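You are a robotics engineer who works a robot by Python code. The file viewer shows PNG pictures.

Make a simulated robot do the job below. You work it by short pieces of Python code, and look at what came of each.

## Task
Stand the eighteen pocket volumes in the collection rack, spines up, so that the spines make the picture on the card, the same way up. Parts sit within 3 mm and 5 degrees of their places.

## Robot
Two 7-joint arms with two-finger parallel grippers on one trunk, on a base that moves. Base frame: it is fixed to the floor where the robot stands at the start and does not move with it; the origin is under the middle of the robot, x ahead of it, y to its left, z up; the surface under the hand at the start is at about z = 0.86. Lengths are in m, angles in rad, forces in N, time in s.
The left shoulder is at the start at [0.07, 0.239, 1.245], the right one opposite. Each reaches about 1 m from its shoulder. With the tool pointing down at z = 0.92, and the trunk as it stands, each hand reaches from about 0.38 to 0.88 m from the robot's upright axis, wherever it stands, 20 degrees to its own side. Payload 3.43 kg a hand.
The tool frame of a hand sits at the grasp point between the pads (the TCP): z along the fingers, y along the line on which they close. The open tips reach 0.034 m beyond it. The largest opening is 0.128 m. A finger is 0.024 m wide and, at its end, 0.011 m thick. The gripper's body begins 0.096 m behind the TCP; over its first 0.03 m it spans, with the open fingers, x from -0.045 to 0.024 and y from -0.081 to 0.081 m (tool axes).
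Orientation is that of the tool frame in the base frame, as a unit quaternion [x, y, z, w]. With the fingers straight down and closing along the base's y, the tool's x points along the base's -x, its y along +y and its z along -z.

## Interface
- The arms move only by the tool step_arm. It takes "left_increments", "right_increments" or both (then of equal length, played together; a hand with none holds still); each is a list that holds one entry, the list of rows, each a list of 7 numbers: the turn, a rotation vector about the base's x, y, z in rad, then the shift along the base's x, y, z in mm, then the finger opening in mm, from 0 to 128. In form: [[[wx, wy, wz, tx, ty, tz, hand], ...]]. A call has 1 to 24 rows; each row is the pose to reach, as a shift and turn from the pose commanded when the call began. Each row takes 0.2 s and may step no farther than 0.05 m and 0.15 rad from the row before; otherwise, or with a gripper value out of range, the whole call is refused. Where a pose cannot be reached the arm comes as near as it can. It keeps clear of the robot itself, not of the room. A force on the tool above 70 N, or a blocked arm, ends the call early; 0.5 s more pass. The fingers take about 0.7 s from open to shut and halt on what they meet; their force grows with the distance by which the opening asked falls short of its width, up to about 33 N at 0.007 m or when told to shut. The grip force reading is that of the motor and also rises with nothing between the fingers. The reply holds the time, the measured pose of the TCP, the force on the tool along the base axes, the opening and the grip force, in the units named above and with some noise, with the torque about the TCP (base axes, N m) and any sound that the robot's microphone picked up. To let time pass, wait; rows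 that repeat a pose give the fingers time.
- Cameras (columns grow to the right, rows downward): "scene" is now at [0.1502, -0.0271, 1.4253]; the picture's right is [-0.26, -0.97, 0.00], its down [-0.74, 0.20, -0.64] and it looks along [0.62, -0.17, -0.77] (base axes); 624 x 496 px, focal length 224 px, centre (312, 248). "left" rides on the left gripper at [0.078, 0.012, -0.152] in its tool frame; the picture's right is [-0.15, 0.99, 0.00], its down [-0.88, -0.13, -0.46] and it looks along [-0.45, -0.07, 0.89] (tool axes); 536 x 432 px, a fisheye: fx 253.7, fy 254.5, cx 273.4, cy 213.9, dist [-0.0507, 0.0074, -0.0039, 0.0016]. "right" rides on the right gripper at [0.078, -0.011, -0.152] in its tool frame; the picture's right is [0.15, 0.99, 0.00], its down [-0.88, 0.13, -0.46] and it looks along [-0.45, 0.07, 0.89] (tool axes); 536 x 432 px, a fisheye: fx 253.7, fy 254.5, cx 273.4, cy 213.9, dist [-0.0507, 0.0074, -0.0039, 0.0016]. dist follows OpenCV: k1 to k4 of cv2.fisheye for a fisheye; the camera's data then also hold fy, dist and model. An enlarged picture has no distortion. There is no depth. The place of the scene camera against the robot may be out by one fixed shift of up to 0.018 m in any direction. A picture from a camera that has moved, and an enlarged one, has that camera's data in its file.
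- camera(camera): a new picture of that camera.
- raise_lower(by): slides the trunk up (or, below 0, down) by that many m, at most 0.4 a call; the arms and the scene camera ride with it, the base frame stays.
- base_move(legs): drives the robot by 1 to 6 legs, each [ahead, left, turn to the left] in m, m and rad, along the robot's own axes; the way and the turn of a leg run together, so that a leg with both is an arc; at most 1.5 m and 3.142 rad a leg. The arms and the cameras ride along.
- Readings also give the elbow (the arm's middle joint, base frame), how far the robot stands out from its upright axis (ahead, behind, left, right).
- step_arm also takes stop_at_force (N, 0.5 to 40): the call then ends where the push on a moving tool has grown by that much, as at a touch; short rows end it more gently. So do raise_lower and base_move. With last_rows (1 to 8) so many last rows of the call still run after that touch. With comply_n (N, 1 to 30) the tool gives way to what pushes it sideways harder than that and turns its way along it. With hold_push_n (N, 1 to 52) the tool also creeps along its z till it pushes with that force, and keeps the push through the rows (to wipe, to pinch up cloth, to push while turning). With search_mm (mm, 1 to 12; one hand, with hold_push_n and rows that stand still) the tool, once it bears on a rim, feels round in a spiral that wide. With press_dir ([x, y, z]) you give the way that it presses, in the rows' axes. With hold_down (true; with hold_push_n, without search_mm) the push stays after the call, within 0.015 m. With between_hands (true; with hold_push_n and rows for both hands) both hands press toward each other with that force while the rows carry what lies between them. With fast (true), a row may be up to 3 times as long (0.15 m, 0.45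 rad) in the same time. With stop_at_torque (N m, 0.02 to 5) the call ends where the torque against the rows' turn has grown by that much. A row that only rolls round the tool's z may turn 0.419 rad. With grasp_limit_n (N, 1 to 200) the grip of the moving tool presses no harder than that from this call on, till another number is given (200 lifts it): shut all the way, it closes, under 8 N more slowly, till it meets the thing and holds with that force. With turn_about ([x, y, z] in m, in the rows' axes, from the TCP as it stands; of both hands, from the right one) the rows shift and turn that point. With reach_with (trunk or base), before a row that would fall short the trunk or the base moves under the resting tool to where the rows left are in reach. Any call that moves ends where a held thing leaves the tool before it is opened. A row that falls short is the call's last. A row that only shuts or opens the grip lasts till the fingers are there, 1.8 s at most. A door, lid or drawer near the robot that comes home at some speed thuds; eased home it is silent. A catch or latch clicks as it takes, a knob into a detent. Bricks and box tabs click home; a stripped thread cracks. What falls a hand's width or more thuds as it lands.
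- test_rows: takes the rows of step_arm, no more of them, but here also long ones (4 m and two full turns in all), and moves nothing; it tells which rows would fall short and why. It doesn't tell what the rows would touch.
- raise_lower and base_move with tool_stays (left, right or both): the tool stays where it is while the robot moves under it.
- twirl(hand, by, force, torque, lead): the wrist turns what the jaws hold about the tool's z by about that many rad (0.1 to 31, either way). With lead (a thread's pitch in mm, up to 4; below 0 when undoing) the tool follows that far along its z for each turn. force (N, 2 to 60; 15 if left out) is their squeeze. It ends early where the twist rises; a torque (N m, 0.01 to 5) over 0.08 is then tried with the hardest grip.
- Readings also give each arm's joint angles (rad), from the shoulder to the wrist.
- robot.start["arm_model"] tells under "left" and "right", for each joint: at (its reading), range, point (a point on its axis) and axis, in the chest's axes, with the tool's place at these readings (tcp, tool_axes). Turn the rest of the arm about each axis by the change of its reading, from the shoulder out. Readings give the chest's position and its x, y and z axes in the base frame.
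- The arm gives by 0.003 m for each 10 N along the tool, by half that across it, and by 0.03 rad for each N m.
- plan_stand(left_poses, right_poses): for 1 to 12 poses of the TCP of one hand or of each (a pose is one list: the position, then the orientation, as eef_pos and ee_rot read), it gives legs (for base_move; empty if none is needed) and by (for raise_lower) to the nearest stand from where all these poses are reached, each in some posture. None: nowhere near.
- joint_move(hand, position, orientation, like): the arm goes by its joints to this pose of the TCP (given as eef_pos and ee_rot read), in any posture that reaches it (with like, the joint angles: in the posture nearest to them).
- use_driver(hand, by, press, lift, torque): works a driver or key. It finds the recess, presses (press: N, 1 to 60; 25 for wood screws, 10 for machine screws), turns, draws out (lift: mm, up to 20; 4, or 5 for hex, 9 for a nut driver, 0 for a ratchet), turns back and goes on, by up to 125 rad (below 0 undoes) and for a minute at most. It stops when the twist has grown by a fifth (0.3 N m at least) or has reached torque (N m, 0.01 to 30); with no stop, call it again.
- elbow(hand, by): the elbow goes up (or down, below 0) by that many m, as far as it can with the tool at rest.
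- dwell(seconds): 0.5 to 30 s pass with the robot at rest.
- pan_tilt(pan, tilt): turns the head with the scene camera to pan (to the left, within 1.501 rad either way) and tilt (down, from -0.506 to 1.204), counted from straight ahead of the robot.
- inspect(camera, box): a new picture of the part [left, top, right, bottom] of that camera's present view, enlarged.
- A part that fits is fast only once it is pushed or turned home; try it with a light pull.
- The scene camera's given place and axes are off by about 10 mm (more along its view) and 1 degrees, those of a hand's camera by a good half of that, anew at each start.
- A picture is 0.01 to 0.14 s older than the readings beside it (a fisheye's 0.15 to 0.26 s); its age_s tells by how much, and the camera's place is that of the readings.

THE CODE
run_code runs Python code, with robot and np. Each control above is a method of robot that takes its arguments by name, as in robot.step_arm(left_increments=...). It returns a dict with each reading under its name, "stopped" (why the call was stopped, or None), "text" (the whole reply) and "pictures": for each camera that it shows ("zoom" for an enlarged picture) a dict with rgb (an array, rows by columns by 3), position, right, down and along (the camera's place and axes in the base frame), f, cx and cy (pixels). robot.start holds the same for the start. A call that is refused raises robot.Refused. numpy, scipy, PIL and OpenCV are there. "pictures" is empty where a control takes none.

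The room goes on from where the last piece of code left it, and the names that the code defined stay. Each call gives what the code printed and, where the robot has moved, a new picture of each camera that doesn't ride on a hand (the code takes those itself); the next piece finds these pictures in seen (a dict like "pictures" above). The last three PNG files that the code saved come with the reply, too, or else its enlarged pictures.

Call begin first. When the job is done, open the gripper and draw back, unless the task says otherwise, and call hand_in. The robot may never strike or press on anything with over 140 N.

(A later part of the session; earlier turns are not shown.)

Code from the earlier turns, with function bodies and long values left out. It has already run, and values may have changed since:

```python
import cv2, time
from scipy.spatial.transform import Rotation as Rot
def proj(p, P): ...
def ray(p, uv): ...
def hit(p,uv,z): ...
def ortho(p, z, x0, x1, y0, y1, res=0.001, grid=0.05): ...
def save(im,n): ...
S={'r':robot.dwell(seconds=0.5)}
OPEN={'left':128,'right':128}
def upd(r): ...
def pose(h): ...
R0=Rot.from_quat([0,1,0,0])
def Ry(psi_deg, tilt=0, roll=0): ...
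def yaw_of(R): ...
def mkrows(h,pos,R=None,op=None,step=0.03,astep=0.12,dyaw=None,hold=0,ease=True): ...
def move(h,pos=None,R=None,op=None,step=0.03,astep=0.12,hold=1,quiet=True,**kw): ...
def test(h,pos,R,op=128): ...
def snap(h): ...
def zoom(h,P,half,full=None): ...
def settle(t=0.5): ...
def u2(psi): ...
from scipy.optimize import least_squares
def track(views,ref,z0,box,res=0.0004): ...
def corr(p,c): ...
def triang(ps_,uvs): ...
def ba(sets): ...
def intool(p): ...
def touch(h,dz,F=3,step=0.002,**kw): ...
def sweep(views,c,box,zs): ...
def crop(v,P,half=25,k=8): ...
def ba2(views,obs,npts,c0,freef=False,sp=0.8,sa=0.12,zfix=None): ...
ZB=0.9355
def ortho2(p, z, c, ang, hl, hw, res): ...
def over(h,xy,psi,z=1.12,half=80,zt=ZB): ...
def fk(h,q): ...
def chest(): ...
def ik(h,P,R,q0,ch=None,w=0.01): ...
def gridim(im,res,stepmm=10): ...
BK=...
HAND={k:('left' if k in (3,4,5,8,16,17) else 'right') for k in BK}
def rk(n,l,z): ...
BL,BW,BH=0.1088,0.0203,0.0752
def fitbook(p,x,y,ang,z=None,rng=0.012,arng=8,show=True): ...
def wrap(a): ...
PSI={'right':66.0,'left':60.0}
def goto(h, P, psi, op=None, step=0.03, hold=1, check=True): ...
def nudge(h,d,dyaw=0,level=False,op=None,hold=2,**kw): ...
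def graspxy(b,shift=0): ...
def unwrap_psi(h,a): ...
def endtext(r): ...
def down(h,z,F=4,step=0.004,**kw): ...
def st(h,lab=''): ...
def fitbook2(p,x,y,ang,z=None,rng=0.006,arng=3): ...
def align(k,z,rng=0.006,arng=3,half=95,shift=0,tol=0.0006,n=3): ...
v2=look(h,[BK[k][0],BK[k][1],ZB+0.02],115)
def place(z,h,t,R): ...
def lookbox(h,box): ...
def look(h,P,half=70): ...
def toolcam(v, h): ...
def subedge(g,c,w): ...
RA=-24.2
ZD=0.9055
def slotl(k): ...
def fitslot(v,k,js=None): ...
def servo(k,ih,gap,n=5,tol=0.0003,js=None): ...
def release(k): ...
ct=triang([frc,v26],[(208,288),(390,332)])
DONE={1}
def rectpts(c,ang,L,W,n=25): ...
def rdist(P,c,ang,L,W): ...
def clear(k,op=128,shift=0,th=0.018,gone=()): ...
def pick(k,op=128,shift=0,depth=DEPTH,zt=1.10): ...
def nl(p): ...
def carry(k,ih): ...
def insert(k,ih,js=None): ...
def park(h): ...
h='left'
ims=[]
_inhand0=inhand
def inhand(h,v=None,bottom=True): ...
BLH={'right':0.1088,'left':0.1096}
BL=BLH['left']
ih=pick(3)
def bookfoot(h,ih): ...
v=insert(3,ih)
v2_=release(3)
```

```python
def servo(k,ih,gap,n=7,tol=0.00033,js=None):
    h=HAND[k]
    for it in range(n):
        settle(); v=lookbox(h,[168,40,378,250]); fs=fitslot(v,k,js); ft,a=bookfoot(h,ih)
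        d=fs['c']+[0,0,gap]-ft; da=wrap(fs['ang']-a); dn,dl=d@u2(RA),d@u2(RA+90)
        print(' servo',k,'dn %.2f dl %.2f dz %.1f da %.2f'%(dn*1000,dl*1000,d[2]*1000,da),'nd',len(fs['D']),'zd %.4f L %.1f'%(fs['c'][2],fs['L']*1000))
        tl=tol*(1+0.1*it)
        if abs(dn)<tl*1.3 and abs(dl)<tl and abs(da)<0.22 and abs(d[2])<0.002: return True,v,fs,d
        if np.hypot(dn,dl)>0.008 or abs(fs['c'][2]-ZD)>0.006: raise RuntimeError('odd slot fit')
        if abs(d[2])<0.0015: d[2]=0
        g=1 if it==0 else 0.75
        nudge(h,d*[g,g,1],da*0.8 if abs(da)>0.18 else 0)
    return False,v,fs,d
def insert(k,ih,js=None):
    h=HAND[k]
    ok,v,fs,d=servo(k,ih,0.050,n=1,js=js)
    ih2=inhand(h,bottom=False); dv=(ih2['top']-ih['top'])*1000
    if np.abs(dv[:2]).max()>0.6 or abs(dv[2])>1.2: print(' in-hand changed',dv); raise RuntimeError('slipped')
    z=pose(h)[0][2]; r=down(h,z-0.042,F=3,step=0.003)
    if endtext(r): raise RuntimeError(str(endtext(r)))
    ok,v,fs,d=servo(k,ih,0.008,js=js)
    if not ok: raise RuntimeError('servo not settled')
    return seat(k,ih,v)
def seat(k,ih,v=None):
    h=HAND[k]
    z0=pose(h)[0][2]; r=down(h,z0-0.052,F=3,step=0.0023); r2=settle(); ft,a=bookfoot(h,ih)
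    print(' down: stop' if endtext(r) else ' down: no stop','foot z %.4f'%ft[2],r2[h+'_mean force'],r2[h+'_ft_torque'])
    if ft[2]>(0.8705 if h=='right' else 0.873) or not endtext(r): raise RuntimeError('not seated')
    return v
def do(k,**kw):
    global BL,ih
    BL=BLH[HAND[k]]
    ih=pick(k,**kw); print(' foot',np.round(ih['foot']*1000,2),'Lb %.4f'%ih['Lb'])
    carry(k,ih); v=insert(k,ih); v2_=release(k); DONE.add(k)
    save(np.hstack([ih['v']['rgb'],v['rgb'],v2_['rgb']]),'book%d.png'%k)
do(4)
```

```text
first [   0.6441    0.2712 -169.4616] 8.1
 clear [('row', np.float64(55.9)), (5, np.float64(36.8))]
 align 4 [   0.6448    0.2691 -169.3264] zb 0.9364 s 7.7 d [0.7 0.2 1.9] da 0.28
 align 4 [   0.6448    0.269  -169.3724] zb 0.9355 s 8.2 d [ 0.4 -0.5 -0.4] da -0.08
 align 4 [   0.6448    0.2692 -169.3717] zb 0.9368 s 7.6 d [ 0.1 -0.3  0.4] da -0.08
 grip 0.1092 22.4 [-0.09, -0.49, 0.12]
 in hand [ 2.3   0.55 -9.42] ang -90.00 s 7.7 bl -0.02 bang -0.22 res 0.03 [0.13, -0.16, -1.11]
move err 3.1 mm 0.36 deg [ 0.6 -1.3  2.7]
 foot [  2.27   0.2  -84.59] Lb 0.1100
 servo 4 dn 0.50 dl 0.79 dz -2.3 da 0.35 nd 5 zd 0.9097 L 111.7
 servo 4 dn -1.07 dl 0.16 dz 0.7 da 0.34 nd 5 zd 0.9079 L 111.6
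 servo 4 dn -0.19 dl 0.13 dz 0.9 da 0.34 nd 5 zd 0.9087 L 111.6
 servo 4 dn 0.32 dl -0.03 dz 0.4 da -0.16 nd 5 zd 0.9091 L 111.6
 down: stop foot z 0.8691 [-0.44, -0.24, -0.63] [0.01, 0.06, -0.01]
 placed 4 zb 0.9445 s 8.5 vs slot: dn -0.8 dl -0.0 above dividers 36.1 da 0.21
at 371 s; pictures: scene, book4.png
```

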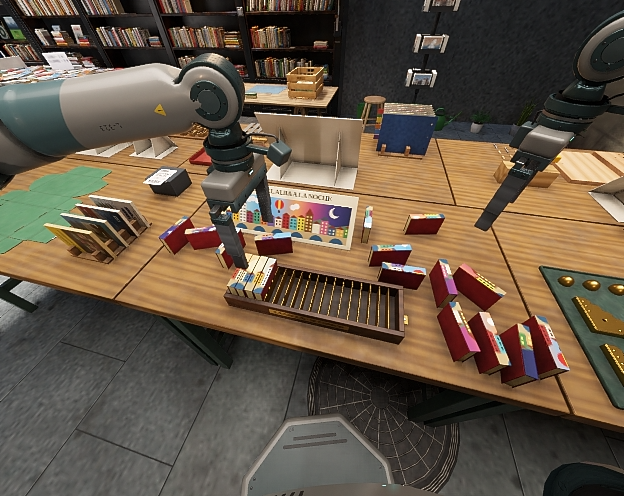

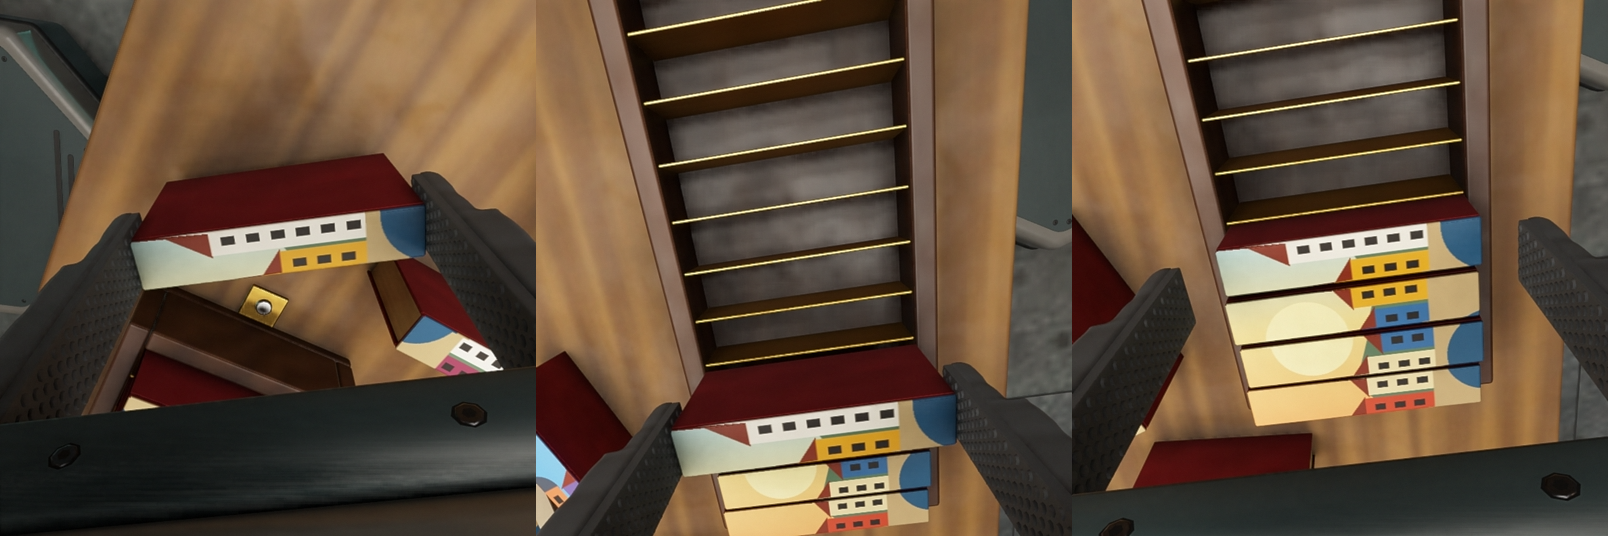

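```python
do(5); park('left')
```

```text
first [  0.7527   0.2002 -27.5994] 8.0
 clear [('card', np.float64(21.6)), ('row', np.float64(67.9))]
 align 5 [  0.7518   0.2014 -27.599 ] zb 0.9367 s 7.8 d [-1.   0.6  1.9] da 0.24
 align 5 [  0.7518   0.2006 -27.5996] zb 0.9374 s 7.5 d [ 0.  -0.6 -0.1] da 0.24
 align 5 [  0.7521   0.2003 -27.4417] zb 0.9366 s 8.0 d [-0.2 -0.7  2.3] da -0.21
 align 5 [  0.7525   0.2015 -27.4862] zb 0.9373 s 7.2 d [-0.1  0.8 -0.3] da 0.35
 align 5 [  0.7513   0.1991 -27.4862] zb 0.9367 s 8.0 d [ 0.2 -0.3  0. ] da -0.16
 grip 0.1093 22.4 [0.27, -0.08, 2.3]
 in hand [  2.02   0.47 -10.45] ang -90.00 s 8.0 bl -0.34 bang -0.01 res 0.02 [-0.11, -0.25, -0.84]
 foot [  1.66   0.48 -85.57] Lb 0.1100
 servo 5 dn 0.09 dl 0.58 dz -1.5 da 0.44 nd 5 zd 0.9083 L 111.7
 servo 5 dn -0.43 dl -0.06 dz -1.1 da -0.06 nd 5 zd 0.9074 L 111.6
 servo 5 dn -0.45 dl -0.09 dz -1.2 da -0.06 nd 5 zd 0.9074 L 111.6
 down: stop foot z 0.8687 [-0.27, -0.19, -0.63] [-0.04, 0.07, -0.04]
 placed 5 zb 0.9437 s 8.7 vs slot: dn 0.3 dl 0.5 above dividers 35.9 da 0.06
at 416 s; pictures: scene, book5.png
```

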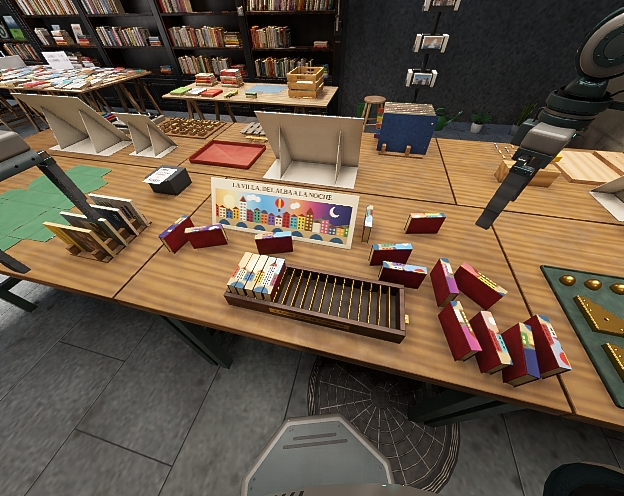

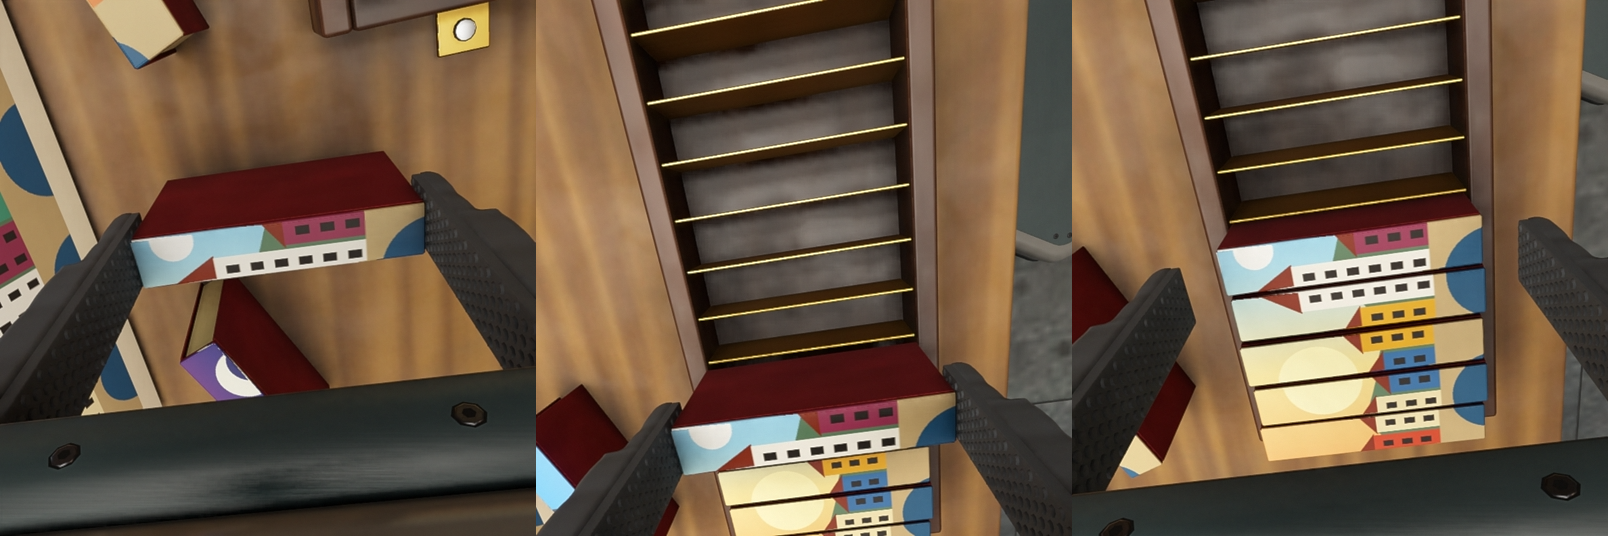

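```python
print(nl([*BK[6][:2],0]),nl(ct)); do(6)
```

```text
(np.float64(0.30146071669339974), np.float64(-0.1121464877554352)) (np.float64(0.28718044063193665), np.float64(-0.07185756198426328))
 first [  0.7734  -0.2477 156.2478] 7.6
 clear [('card', np.float64(28.9)), ('card', np.float64(96.5))]
 align 6 [  0.7731  -0.2475 156.2184] zb 0.9353 s 7.8 d [-0.2  0.1 -0.4] da -0.21
 align 6 [  0.7727  -0.2472 156.2187] zb 0.9336 s 6.9 d [ 0.2  0.1 -0.5] da -0.21
 grip 0.1094 22.9 [0.59, -0.68, 1.98]
 in hand [ 1.74 -0.   -9.59] ang -90.26 s 7.6 bl 0.57 bang 0.55 res 1.76 [-0.05, 0.54, -0.67]
 foot [ 2.450e+00 -5.000e-02 -8.524e+01] Lb 0.1098
 servo 6 dn -0.53 dl 0.76 dz -4.3 da -0.25 nd 5 zd 0.9055 L 111.4
 servo 6 dn 0.59 dl -0.66 dz -0.9 da -0.26 nd 5 zd 0.9055 L 111.3
 servo 6 dn 0.22 dl 0.05 dz -0.3 da -0.26 nd 5 zd 0.9050 L 111.3
 servo 6 dn -0.88 dl -0.35 dz -0.4 da 0.24 nd 5 zd 0.9050 L 111.3
 servo 6 dn -0.07 dl 0.78 dz -0.1 da 0.25 nd 5 zd 0.9051 L 111.4
 servo 6 dn 0.25 dl -0.25 dz -0.8 da -0.26 nd 5 zd 0.9050 L 111.3
 servo 6 dn 0.22 dl -0.22 dz -0.8 da -0.26 nd 5 zd 0.9050 L 111.3
 servo 6 dn 0.02 dl 0.23 dz -0.4 da 0.24 nd 5 zd 0.9053 L 111.4
Traceback (most recent call last):
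  File "code42", line 1, in <module>
    print(nl([*BK[6][:2],0]),nl(ct)); do(6)
                                      ~~^^^
  File "code40", line 35, in do
    carry(k,ih); v=insert(k,ih); v2_=release(k); DONE.add(k)
                   ~~~~~~^^^^^^
  File "code40", line 23, in insert
    if not ok: raise RuntimeError('servo not settled')
               ^^^^^^^^^^^^^^^^^^^^^^^^^^^^^^^^^^^^^^^
RuntimeError: servo not settled
at 460 s; pictures: scene, 718_zoom.png, 721_zoom.png, 724_zoom.png
```

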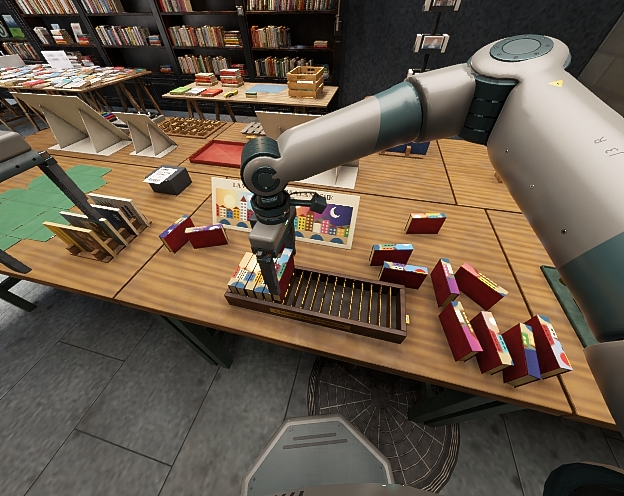

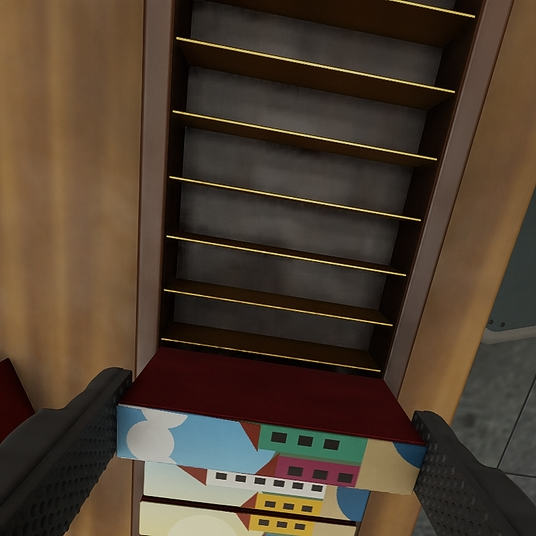

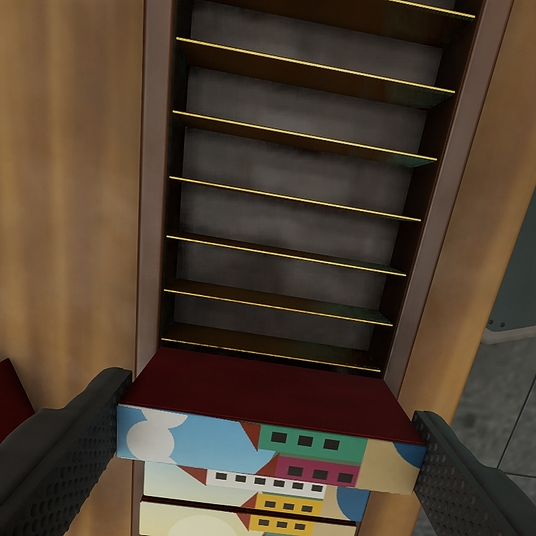

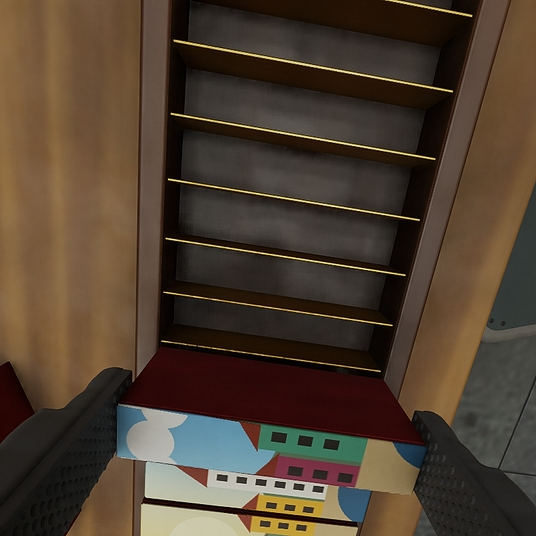

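```python
def redness(im):
    f=cv2.GaussianBlur(im.astype(np.float32),(0,0),1.2); return (f[...,0]-2.2*f[...,1])/(f.sum(2)+25)
def _inhand0(h,v=None,bottom=True):
    v=lookbox(h,[158,100,388,330]) if v is None else v
    q=toolcam(v,h)
    b,zb,s,vis=fitbook2(q,0.002,0,-90,-0.009,rng=0.005,arng=3)
    out=dict(top=np.array([b[0],b[1],zb]),ang=b[2],s=s,vis=vis,v=v)
    if bottom:
        res=0.0002; c=np.array([b[0],b[1],0])-BW/2*u2(b[2]+90)
        im=ortho2(q,zb-BH,c,b[2],0.062,0.008,res); f=cv2.GaussianBlur(np.sqrt(im.astype(np.float32))*16,(0,0),1.2); H,W=im.shape[:2]; cy,cx=(H-1)/2,(W-1)/2
        rows=np.arange(int(cy-230),int(cy+231),20); g=f[...,1]; rd=redness(im); e=[]
        for r in rows:
            pr_=rd[r-8:r+9].mean(0); i=5
            while i<W-8 and pr_[i]>0.5*np.median(pr_[3:15]): i+=1
            e.append(subedge(np.maximum(np.gradient(g[r-8:r+9].mean(0)),0)+1e-6,np.clip(i,6,W-7),5))
        e=np.array(e); X=(cy-rows)*res; Y=(cx-e)*res; m=np.abs(Y-np.median(Y))<0.001
        for _ in range(2): A=np.polyfit(X[m],Y[m],1); m=np.abs(np.polyval(A,X)-Y)<0.00025
        out['bl']=A[1]; out['bang']=np.degrees(A[0]); out['bres']=np.std(np.polyval(A,X[m])-Y[m]); out['bim']=im; out['nb']=m.sum()
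        if m.sum()<14: raise RuntimeError('foot edge unclear')
    return out
save(np.hstack([ih['v']['rgb'],cv2.resize(ih['bim'],(81,536))]),'a.png')
ih=inhand('right',ih['v']); print(np.round(ih['top']*1000,2),ih['ang'],ih['bl']*1000,ih['bang'],ih['bres']*1000,ih['nb'],np.round(ih['foot']*1000,2),ih['Lb'])
o=inhand('right',v2); print(np.round(o['top']*1000,2),o['bl']*1000,o['Lb'],np.round(o['foot']*1000,2),o['nb'])
```

```text
[ 1.74 -0.   -9.59] -90.26439864980107 0.2921247211261343 -0.038854880387060184 0.012263944209048645 14 [  2.32   0.28 -85.76] 0.10953293199201487
[  1.12   0.08 -10.14] 0.02688495260947926 0.10965589092507205 [ 1.350e+00  7.000e-02 -8.605e+01] 24
at 460 s; pictures: a.png
```

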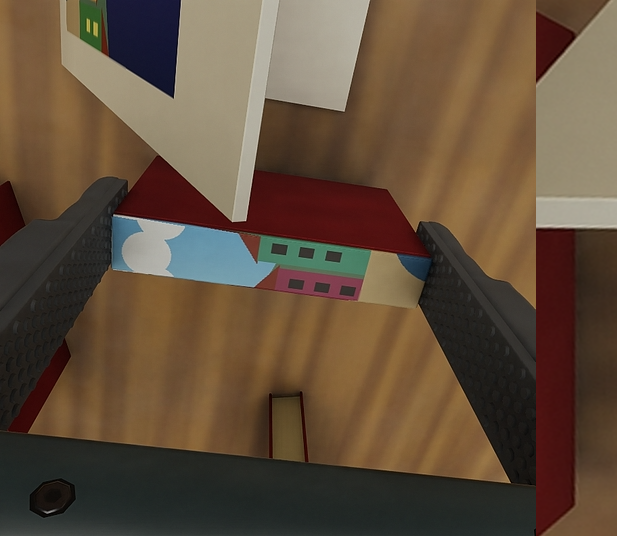

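```python
ih['foot']=np.array([0.0022,0.0,-0.0853])
def servo(k,ih,gap,n=8,tol=0.00033,js=None):
    h=HAND[k]
    for it in range(n):
        settle(); v=lookbox(h,[168,40,378,250]); fs=fitslot(v,k,js); ft,a=bookfoot(h,ih)
        d=fs['c']+[0,0,gap]-ft; da=wrap(fs['ang']-a); dn,dl=d@u2(RA),d@u2(RA+90)
        print(' servo',k,'dn %.2f dl %.2f dz %.1f da %.2f'%(dn*1000,dl*1000,d[2]*1000,da),'nd',len(fs['D']),'zd %.4f L %.1f'%(fs['c'][2],fs['L']*1000))
        tl=tol*(1+0.08*it)
        if abs(dn)<tl*1.4 and abs(dl)<tl and abs(da)<0.29 and abs(d[2])<0.002: return True,v,fs,d
        if np.hypot(dn,dl)>0.008 or abs(fs['c'][2]-ZD)>0.006: raise RuntimeError('odd slot fit')
        if abs(d[2])<0.0015: d[2]=0
        g=1 if it==0 else 0.7
        nudge(h,d*[g,g,1],da*0.8 if abs(da)>0.28 else 0)
    return False,v,fs,d
ok,v,fs,d=servo(6,ih,0.008)
if ok: seat(6,ih); v2_=release(6); DONE.add(6); save(np.hstack([v['rgb'],v2_['rgb']]),'a.png')
```

```text
servo 6 dn 0.15 dl 0.48 dz -0.4 da 0.51 nd 5 zd 0.9053 L 111.4
 servo 6 dn 0.16 dl 0.01 dz -0.7 da 0.11 nd 5 zd 0.9051 L 111.4
 down: stop foot z 0.8662 [0.17, -0.1, -0.15] [0.03, -0.04, -0.01]
 placed 6 zb 0.9434 s 10.1 vs slot: dn -0.2 dl -0.2 above dividers 38.0 da -0.02
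at 472 s; pictures: scene, a.png
```

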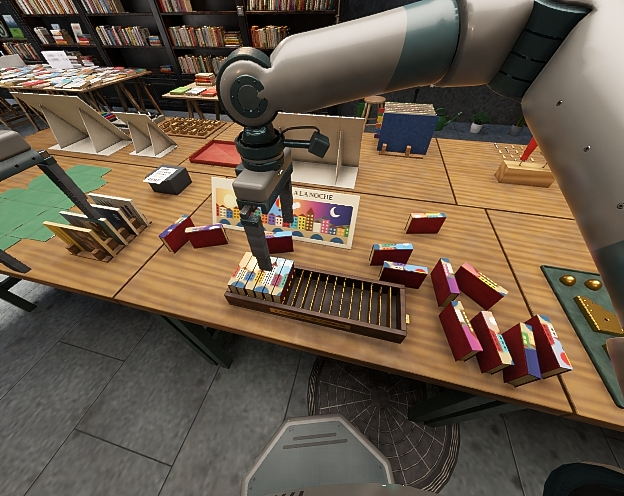

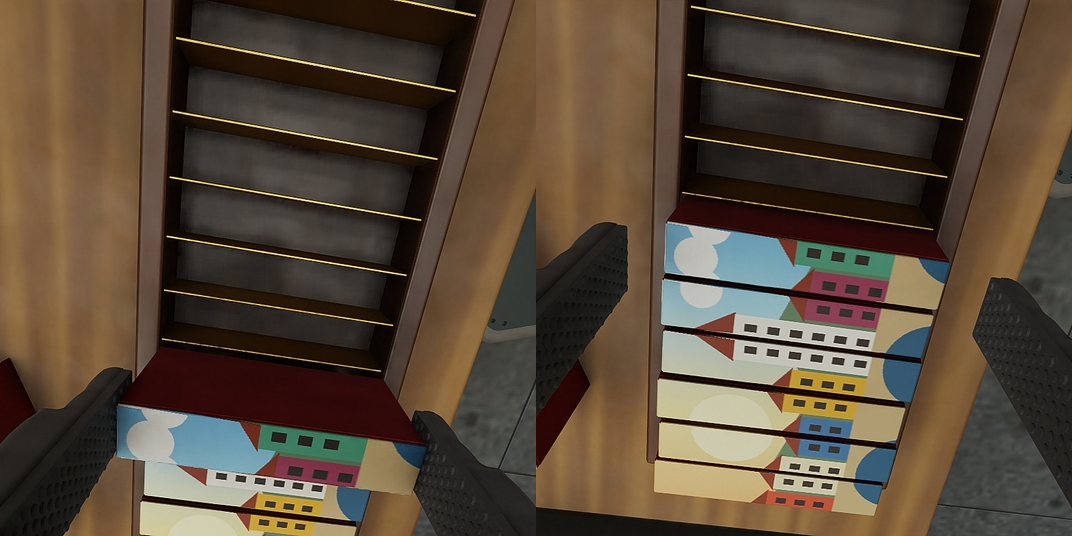

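```python
do(7); park('right')
```

```text
first [  0.6273  -0.2622 -99.7213] 8.3
 clear [(15, np.float64(47.3)), (9, np.float64(46.6))]
 align 7 [  0.6259  -0.2632 -99.7219] zb 0.9343 s 7.9 d [-0.1 -0.9  1. ] da -0.20
 align 7 [  0.6264  -0.2637 -99.7634] zb 0.9353 s 7.7 d [-0.3 -0.6 -1.2] da -0.25
 align 7 [  0.6272  -0.2622 -99.7632] zb 0.9352 s 7.8 d [-0.2 -0.1 -0.6] da 0.22
 grip 0.1093 22.8 [0.45, 0.9, 1.95]
 in hand [  2.23   0.13 -10.58] ang -90.07 s 7.2 bl 0.30 bang 0.19 res 0.02 [-0.12, 0.05, -0.92]
STOPPED stopped in row 7 (right hand): the held thing left the tool; the commanded pose is now the measured one
Traceback (most recent call last):
  File "code45", line 1, in <module>
    do(7); park('right')
    ~~^^^
  File "code40", line 34, in do
    ih=pick(k,**kw); print(' foot',np.round(ih['foot']*1000,2),'Lb %.4f'%ih['Lb'])
  File "code35", line 42, in pick
    p,_=pose(h); goto(h,[p[0],p[1],1.05],PSI[h],step=0.015,hold=0); goto(h,[p[0],p[1],zt],PSI[h])
                 ~~~~^^^^^^^^^^^^^^^^^^^^^^^^^^^^^^^^^^^^^^^^^^^^^
  File "code26", line 13, in goto
    if r['stopped']: raise RuntimeError(r['stopped'])
                     ^^^^^^^^^^^^^^^^^^^^^^^^^^^^^^^^
RuntimeError: stopped in row 7 (right hand): the held thing left the tool; the commanded pose is now the measured one
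at 491 s; pictures: scene, 753_zoom.png, 756_zoom.png, 762_zoom.png
```

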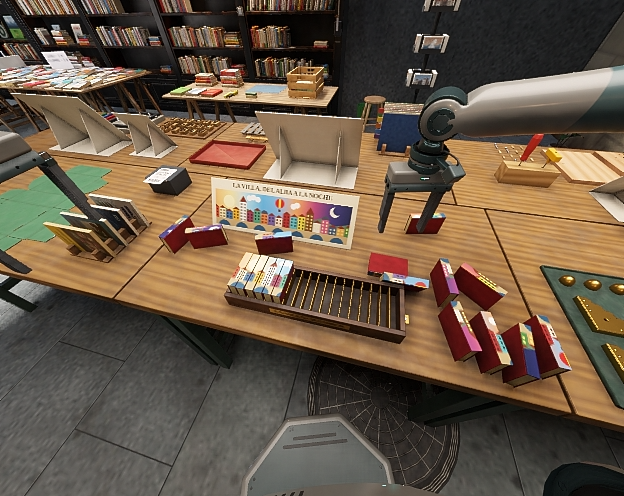

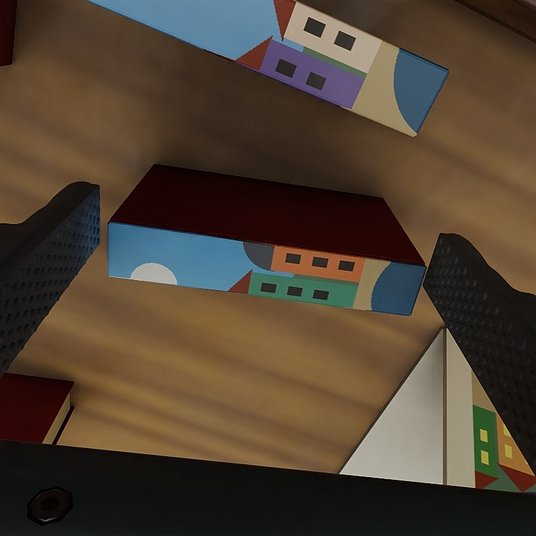

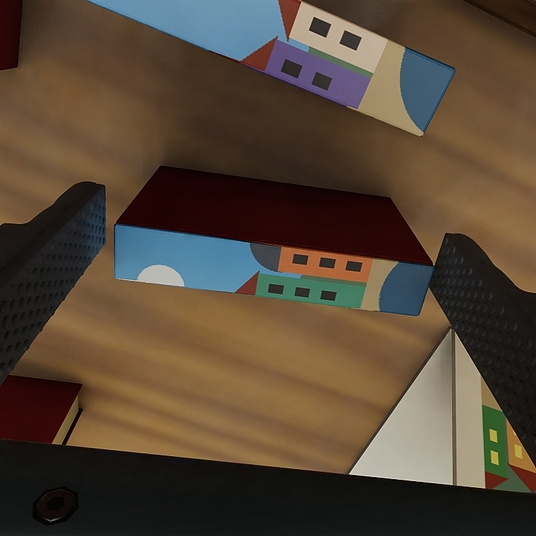

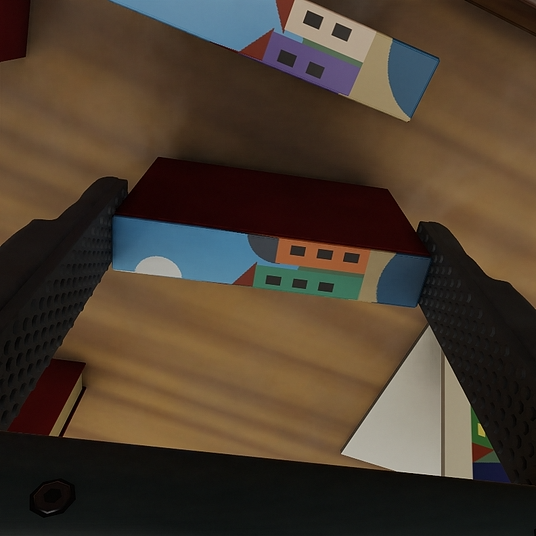

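```python
print(S['r']['text'])
h='right'; r=settle(); print(r['right_opening'],r['right_grip_force'],r['right_mean force'])
f=snap('right'); save(f['rgb'],'a.png')
v=lookbox(h,[173,60,373,260]); save(v['rgb'],'b.png')
z=robot.inspect(camera='scene',box=[350,230,460,320])['pictures']['zoom']; save(z['rgb'],'c.png')
```

```text
time: 490.9
left_eef_pos: [0.619, 0.4488, 1.1403]
left_ee_rot: [-0.543, 0.839, -0.001, 0.001]
left_ft_force: [0.5, 0.4, 0.5]
left_ft_torque: [0.01, -0.03, 0.0]
left_opening: 0.128
left_grip_force: 0.0
left_joint angles: [1.752, 1.255, -1.377, 1.948, -1.382, 1.883, -1.166]
left_elbow: [0.373, 0.6623, 1.2689]
right_eef_pos: [0.6242, -0.264, 1.0358]
right_ee_rot: [0.087, 0.996, -0.002, 0.002]
right_ft_force: [0.5, 0.6, -0.9]
right_ft_torque: [-0.02, -0.02, 0.01]
right_opening: 0.0895
right_grip_force: 0.0
right_joint angles: [1.95, 0.808, -1.979, 1.925, 1.765, -1.365, 1.121]
right_elbow: [0.3989, -0.5102, 1.338]
right joints allow a turn about the tool's z of: [1.92, -4.014]
trunk travel left (down, up): [-0.711, 0.229]
robot x, y, heading: [0.0819, 0.0504, -0.099]
stands out: [0.623, 0.299, 0.714, 0.609]
chest position: [0.0878, 0.0518, 1.2312]
chest axes: [[0.9951, -0.0992, -0.0039], [0.0992, 0.9951, -0.0005], [0.0039, 0.0002, 1.0]]
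head pan, tilt: [-0.099, 0.85]
stopped in row 7 (right hand): the held thing left the tool; the commanded pose is now the measured one
0.0895 0.0 [-0.13, -0.21, 0.01]
at 491 s; pictures: scene, a.png, b.png, c.png
```

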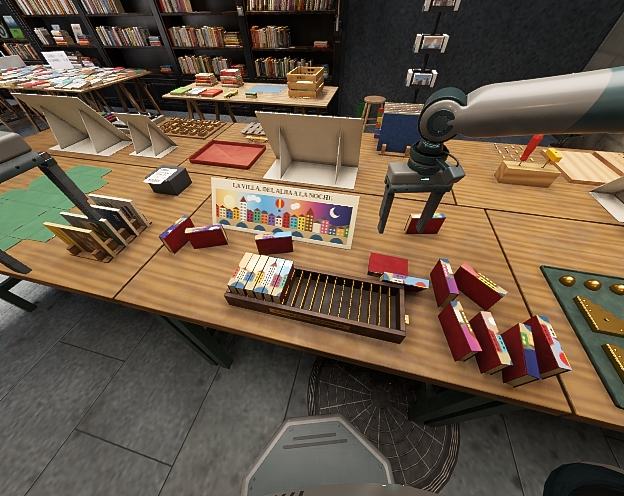

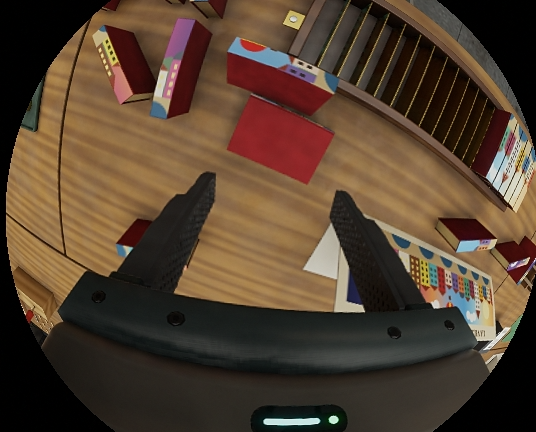

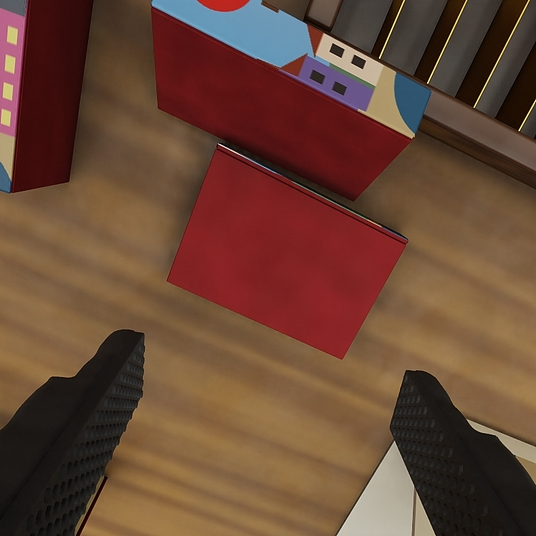

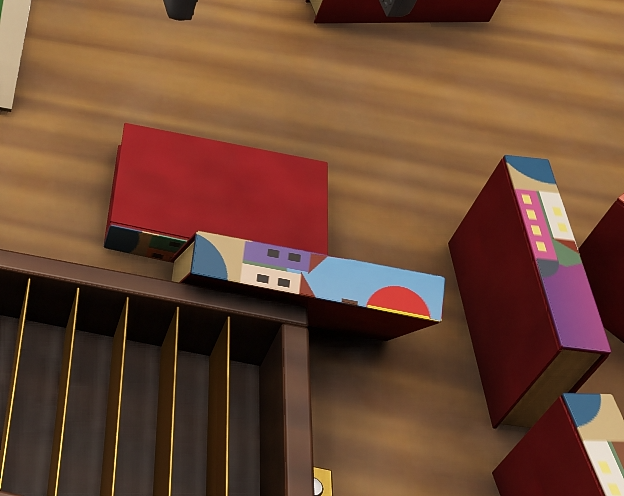

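```python
PSI['right']=yaw_of(pose('right')[1]); BL=BLH['right']
goto(h,[0.624,-0.264,1.08],-24,op=128)
vs=[]
for P,psi in (([0.60,-0.25,1.08],-24),([0.53,-0.22,1.08],-24),([0.58,-0.26,1.08],66),([0.56,-0.23,1.08],-100)):
    goto(h,P,psi); settle(); vs.append(look(h,[0.56,-0.245,0.90],70))
save(np.vstack([np.hstack([v['rgb'] for v in vs[:2]]),np.hstack([v['rgb'] for v in vs[2:]])]),'a.png')
```

```text
at 507 s; pictures: scene, a.png
```

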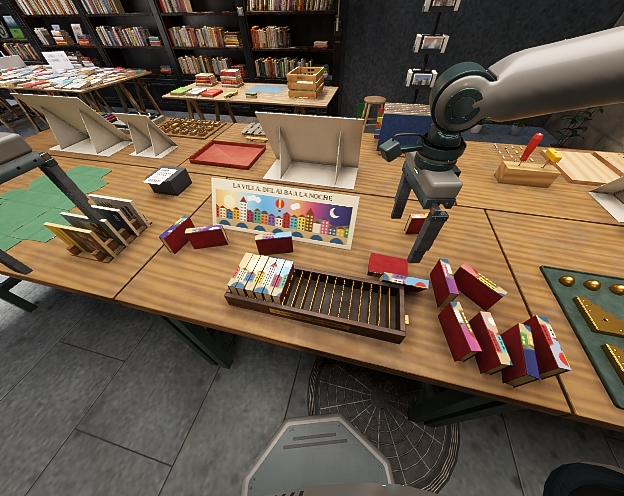

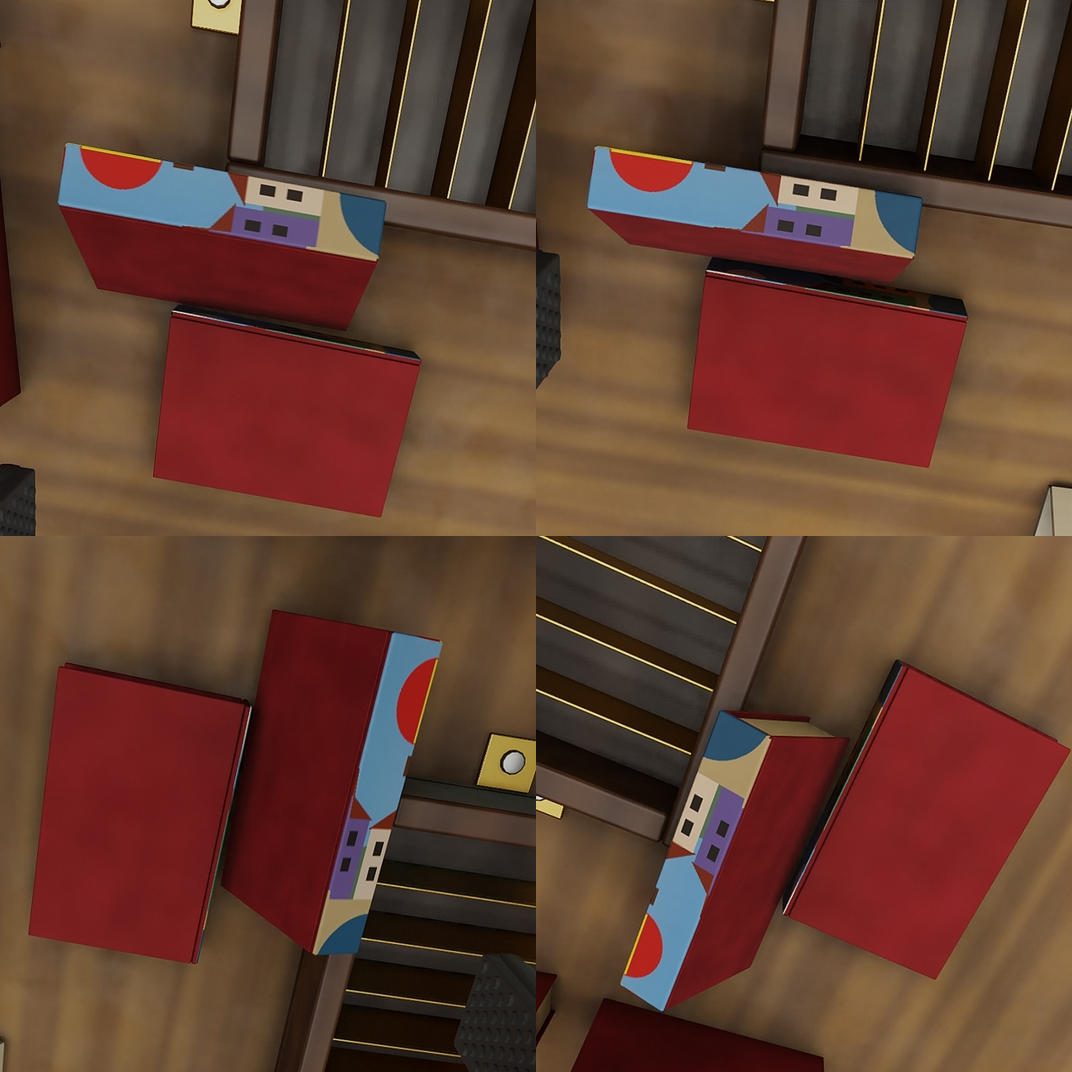

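```python
def boxfit(views,obs,x0):
    def f(x):
        R=Rot.from_rotvec(x[3:6]); return np.concatenate([proj(views[i],x[:3]+R.apply(np.array(c)*[0.055,0.0102,0.075]))-np.array(uv) for i,c,uv in obs])
    s=least_squares(f,x0); return s.x[:3],Rot.from_rotvec(s.x[3:6]),s.fun
off=[(0,0),(536,0),(0,536),(536,536)]
o9=[(0,(1,-1,0),(66,143)),(0,(1,1,0),(58,204)),(0,(-1,-1,0),(386,202)),(0,(-1,1,0),(379,259)),(0,(1,1,-1),(98,289)),(0,(-1,1,-1),(347,330)),
(1,(1,-1,0),(595,146)),(1,(1,1,0),(587,209)),(1,(-1,-1,0),(922,198)),(1,(-1,1,0),(914,257)),(1,(1,1,-1),(630,244)),
(2,(1,-1,0),(441,640)),(2,(1,1,0),(392,632)),(2,(-1,-1,0),(358,953)),(2,(-1,1,0),(314,954)),(2,(1,1,-1),(272,610)),(2,(-1,1,-1),(222,885)),
(3,(-1,-1,0),(720,711)),(3,(-1,1,0),(772,737)),(3,(1,-1,0),(621,984)),(3,(1,1,0),(663,1010)),(3,(-1,1,-1),(849,738)),(3,(1,1,-1),(750,967))]
o9=[(i,c,np.array(uv)-off[i]) for i,c,uv in o9]
c9,R9,e=boxfit(vs,o9,np.array([0.53,-0.25,0.93,0,0,np.radians(-114)])); print(c9,nl(c9),R9.as_euler('ZYX',degrees=True),e.std())
for c in ((1,-1,0),(-1,-1,0),(1,-1,-1),(-1,-1,-1),(1,1,-1),(-1,1,-1)):
    P=c9+R9.apply(np.array(c)*[0.055,0.0102,0.075]); print(c,np.round(nl(P),4),round(P[2],4))
o7=[(0,(1,1,0),(171,310)),(0,(-1,1,0),(421,358)),(0,(-1,1,-1),(381,517)),(0,(1,1,-1),(153,476)),(1,(1,1,0),(706,269)),(1,(-1,1,0),(967,318)),(1,(-1,1,-1),(929,467)),(1,(1,1,-1),(688,428)),
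(2,(1,1,0),(251,706)),(2,(-1,1,0),(196,964)),(2,(-1,1,-1),(29,934)),(2,(1,1,-1),(58,667)),(3,(1,1,0),(783,912)),(3,(-1,1,0),(905,666)),(3,(-1,1,-1),(1070,748)),(3,(1,1,-1),(936,980))]
o7=[(i,c,np.array(uv)-off[i]) for i,c,uv in o7]
c7,R7,e=boxfit(vs,o7,np.concatenate([[0.58,-0.25,0.87],Rot.from_euler('ZYX',[-114,0,90],degrees=True).as_rotvec()])); print(c7,nl(c7),R7.as_euler('ZYX',degrees=True),e.std())
print('15',[np.round(nl(p),3) for p in rectpts(BK[15],BK[15][2],0.11,0.0204,2)[:4]])
```

```text
[ 0.51757538 -0.25075478  0.92753803] (np.float64(0.06970539076922982), np.float64(-0.21965022905564197)) [-114.60758337    0.13177804   25.63712939] 1.9852243313146418
(1, -1, 0) [ 0.0601 -0.2746] 0.923
(-1, -1, 0) [ 0.0609 -0.1646] 0.9233
(1, -1, -1) [ 0.0926 -0.2746] 0.8554
(-1, -1, -1) [ 0.0934 -0.1647] 0.8556
(1, 1, -1) [ 0.111  -0.2748] 0.8642
(-1, 1, -1) [ 0.1117 -0.1648] 0.8645
[ 0.57342578 -0.238787    0.86592345] (np.float64(0.1157417968492994), np.float64(-0.1858398099001944)) [-116.3778771     0.3830593    90.19958731] 2.01649525161118
15 [array([ 0.162, -0.311]), array([ 0.053, -0.321]), array([ 0.164, -0.332]), array([ 0.054, -0.341])]
at 507 s; pictures: none, as the robot has not moved
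```

```python
def boxfit(views,obs,x0,sc=0.989):
    def f(x):
        R=Rot.from_rotvec(x[3:6]); return np.concatenate([proj(views[i],x[:3]+R.apply(np.array(c)*[0.055,0.0102,0.075])*sc)-np.array(uv) for i,c,uv in obs])
    s=least_squares(f,x0); return s.x[:3],Rot.from_rotvec(s.x[3:6]),s.fun
c9,R9,e=boxfit(vs,o9,np.concatenate([c9,R9.as_rotvec()])); print(c9,nl(c9),R9.as_euler('ZYX',degrees=True),e.std())
c7,R7,e=boxfit(vs,o7,np.concatenate([c7,R7.as_rotvec()])); print(c7,nl(c7),R7.as_euler('ZYX',degrees=True),e.std())
def gotoR(h,P,R,op=None,step=0.02,astep=0.08,hold=1):
    tx=test(h,P,R,OPEN[h] if op is None else op)['text']
    if 'every row' not in tx: raise RuntimeError(tx)
    r=move(h,P,R,op=op,step=step,astep=astep,hold=hold)
    if r['stopped']: raise RuntimeError(r['stopped'])
    return r
R9=Rot.from_euler('ZYX',[-114.6,0,25.6],degrees=True)
Rt9=R9*Rot.from_euler('z',90,degrees=True)*R0; up9=R9.apply([0,0,1])
goto(h,[0.53,-0.25,1.08],-24.6)
r=upd(robot.raise_lower(by=0.10,tool_stays='both')); print(r['stopped'],r['chest position'],r['right_joint angles'],r['right_eef_pos'],r['left_eef_pos'])
Pg=c9+up9*(0.034-0.018)
print(test(h,Pg+up9*0.08,Rt9)['text']); print(test(h,Pg,Rt9)['text'])
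```

```text
[ 0.51758386 -0.25068709  0.92841658] (np.float64(0.06968537795428756), np.float64(-0.2195850165512836)) [-1.14616827e+02  4.39582969e-02  2.58860621e+01] 2.509499149020793
[ 0.57356563 -0.23892225  0.86686579] (np.float64(0.11592479916320879), np.float64(-0.18590584859924875)) [-116.36018876    0.51110299   90.97866813] 2.3985611127650244
None [0.0876, 0.0523, 1.3299] [1.925, 0.89, -2.068, 2.238, 1.614, -1.274, 1.614] [0.53, -0.2511, 1.0794] [0.62, 0.4477, 1.1378]
right hand would fall short: row 3 (row 3: joint 4 at its end (1 is at the shoulder); short by 0.028 m and 0.157 rad; the last pose is in reach with the trunk moved by 0.1 m; with reach_with the robot looks for a place from which the rows are in reach)
every row is in reach
at 511 s; pictures: scene
```

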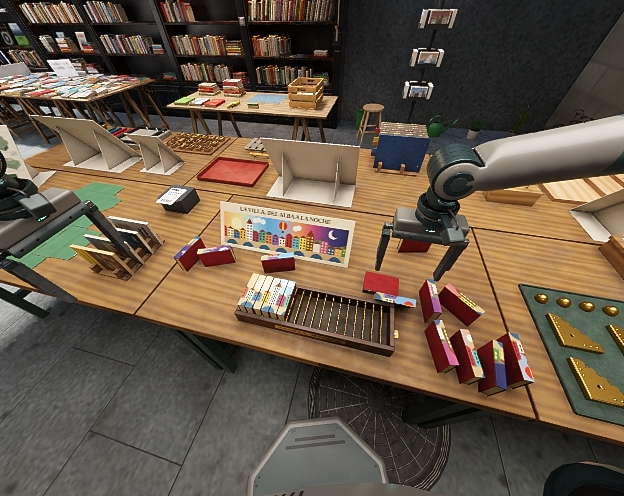

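```python
for i in range(4):
    c,R,e=boxfit(vs,[o for o in o9 if o[0]==i],np.concatenate([c9,R9.as_rotvec()]),1.0); print(i,np.round(nl(c),4),round(c[2],4),np.round(R.as_euler('ZYX',degrees=True),1),round(e.std(),2))
r=upd(robot.raise_lower(by=0.11,tool_stays='both')); print(r['stopped'],r['chest position'],r['right_joint angles'],r['right_eef_pos'],r['left_eef_pos'])
c9=np.array([c9[0],c9[1],0.932]); Pg=c9+up9*(0.034-0.018)
gotoR(h,Pg+up9*0.07+[0,0,0.01],Rt9); gotoR(h,Pg+up9*0.045,Rt9); settle()
def toolfit(h,zexp,rng=0.006):
    v=lookbox(h,[158,80,388,310]); b,zb,s,vis=fitbook2(toolcam(v,h),0,0,-90,-zexp,rng=rng,arng=3.2)
    return np.array([b[0],b[1],zb]),wrap(b[2]+90),s,vis,v
t,a,s,vis,v=toolfit(h,0.061); print(np.round(t*1000,1),a,s); save(np.hstack([v['rgb'],cv2.resize(vis,(250,536))]),'a.png')
```

```text
0 [ 0.0689 -0.2186] 0.9304 [-1.146e+02  1.000e-01  2.540e+01] 0.53
1 [ 0.069  -0.2203] 0.9287 [-114.5    0.2   25.4] 0.39
2 [ 0.0705 -0.2198] 0.9285 [-1.143e+02  1.000e-01  2.520e+01] 0.27
3 [ 0.0707 -0.2193] 0.928 [-114.8   -0.3   25.5] 0.57
None [0.0892, 0.0525, 1.4397] [1.719, 0.846, -2.155, 2.182, 1.372, -1.138, 1.679] [0.5298, -0.2512, 1.0794] [0.6193, 0.4486, 1.1391]
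move err 3.1 mm 0.35 deg [1.2 2.8 0.6]
move err 3.1 mm 0.36 deg [-0.5 -3.   0.4]
[ -1.7   2.5 -61.7] -0.5187041100271301 9.267728805541992
at 517 s; pictures: scene, a.png
```

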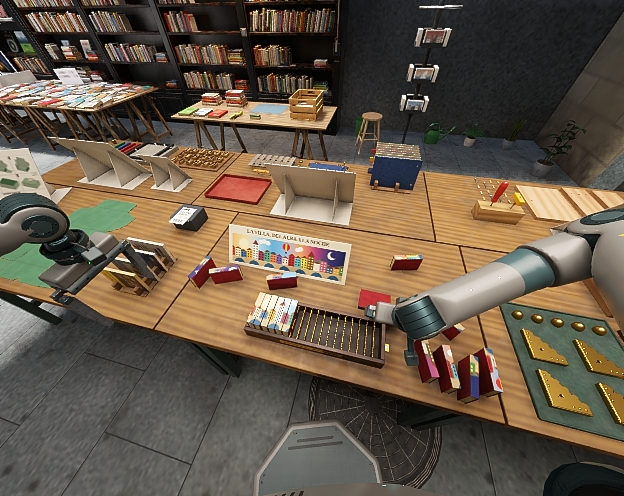

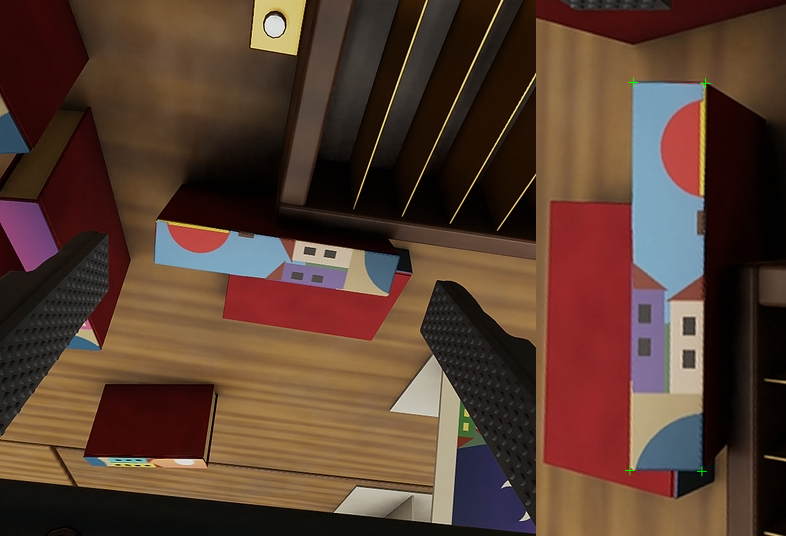

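```python
def toolmove(h,d,da=0,F=None,op=None,step=0.003,hold=2):
    t,R=pose(h); M=R*R0.inv(); dw=M.apply(np.array(d,float)); rv_=M.apply([0,0,np.radians(da)])
    op=OPEN[h] if op is None else op; OPEN[h]=op
    n=min(22,max(1,int(np.ceil(np.linalg.norm(dw)/(step if F else 0.012)))))
    rows=[[float(x) for x in list(rv_*(i+1)/n)+list(dw*1000*(i+1)/n)+[op]] for i in range(n)]; rows+=[rows[-1]]*hold
    kw={'stop_at_force':F} if F else {}
    return upd(robot.step_arm(**{h+'_increments':[rows]},**kw))
toolmove(h,[t[0]+0.0005,t[1],0],a); settle()
t,a,s,vis,v=toolfit(h,0.061); print(np.round(t*1000,1),a,s)
r=toolmove(h,[t[0]+0.0005,t[1],t[2]+0.026],0,F=2.5); print(endtext(r)); settle()
t,a,s,vis,v=toolfit(h,0.026); print(np.round(t*1000,1),a,s)
if not endtext(r):
    r=toolmove(h,[t[0]+0.0005,t[1],t[2]+0.016],a if abs(a)>0.3 else 0,F=2.5,step=0.001); print(endtext(r)); r=settle(); print(r['right_mean force'])
    t,a,s,vis,v=toolfit(h,0.016); print(np.round(t*1000,1),a,s)
save(np.hstack([v['rgb'],cv2.resize(vis,(250,536))]),'a.png')
```

```text
[ -0.1   0.3 -61.7] -0.0465949996170707 9.304123878479004
[]
[ -0.2   0.4 -26.1] -0.17603719556126407 8.881003379821777
[]
[0.04, 0.34, -0.26]
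[ -0.2  -1.1 -16.8] -0.05153161144431806 8.896783828735352
at 525 s; pictures: scene, a.png
```

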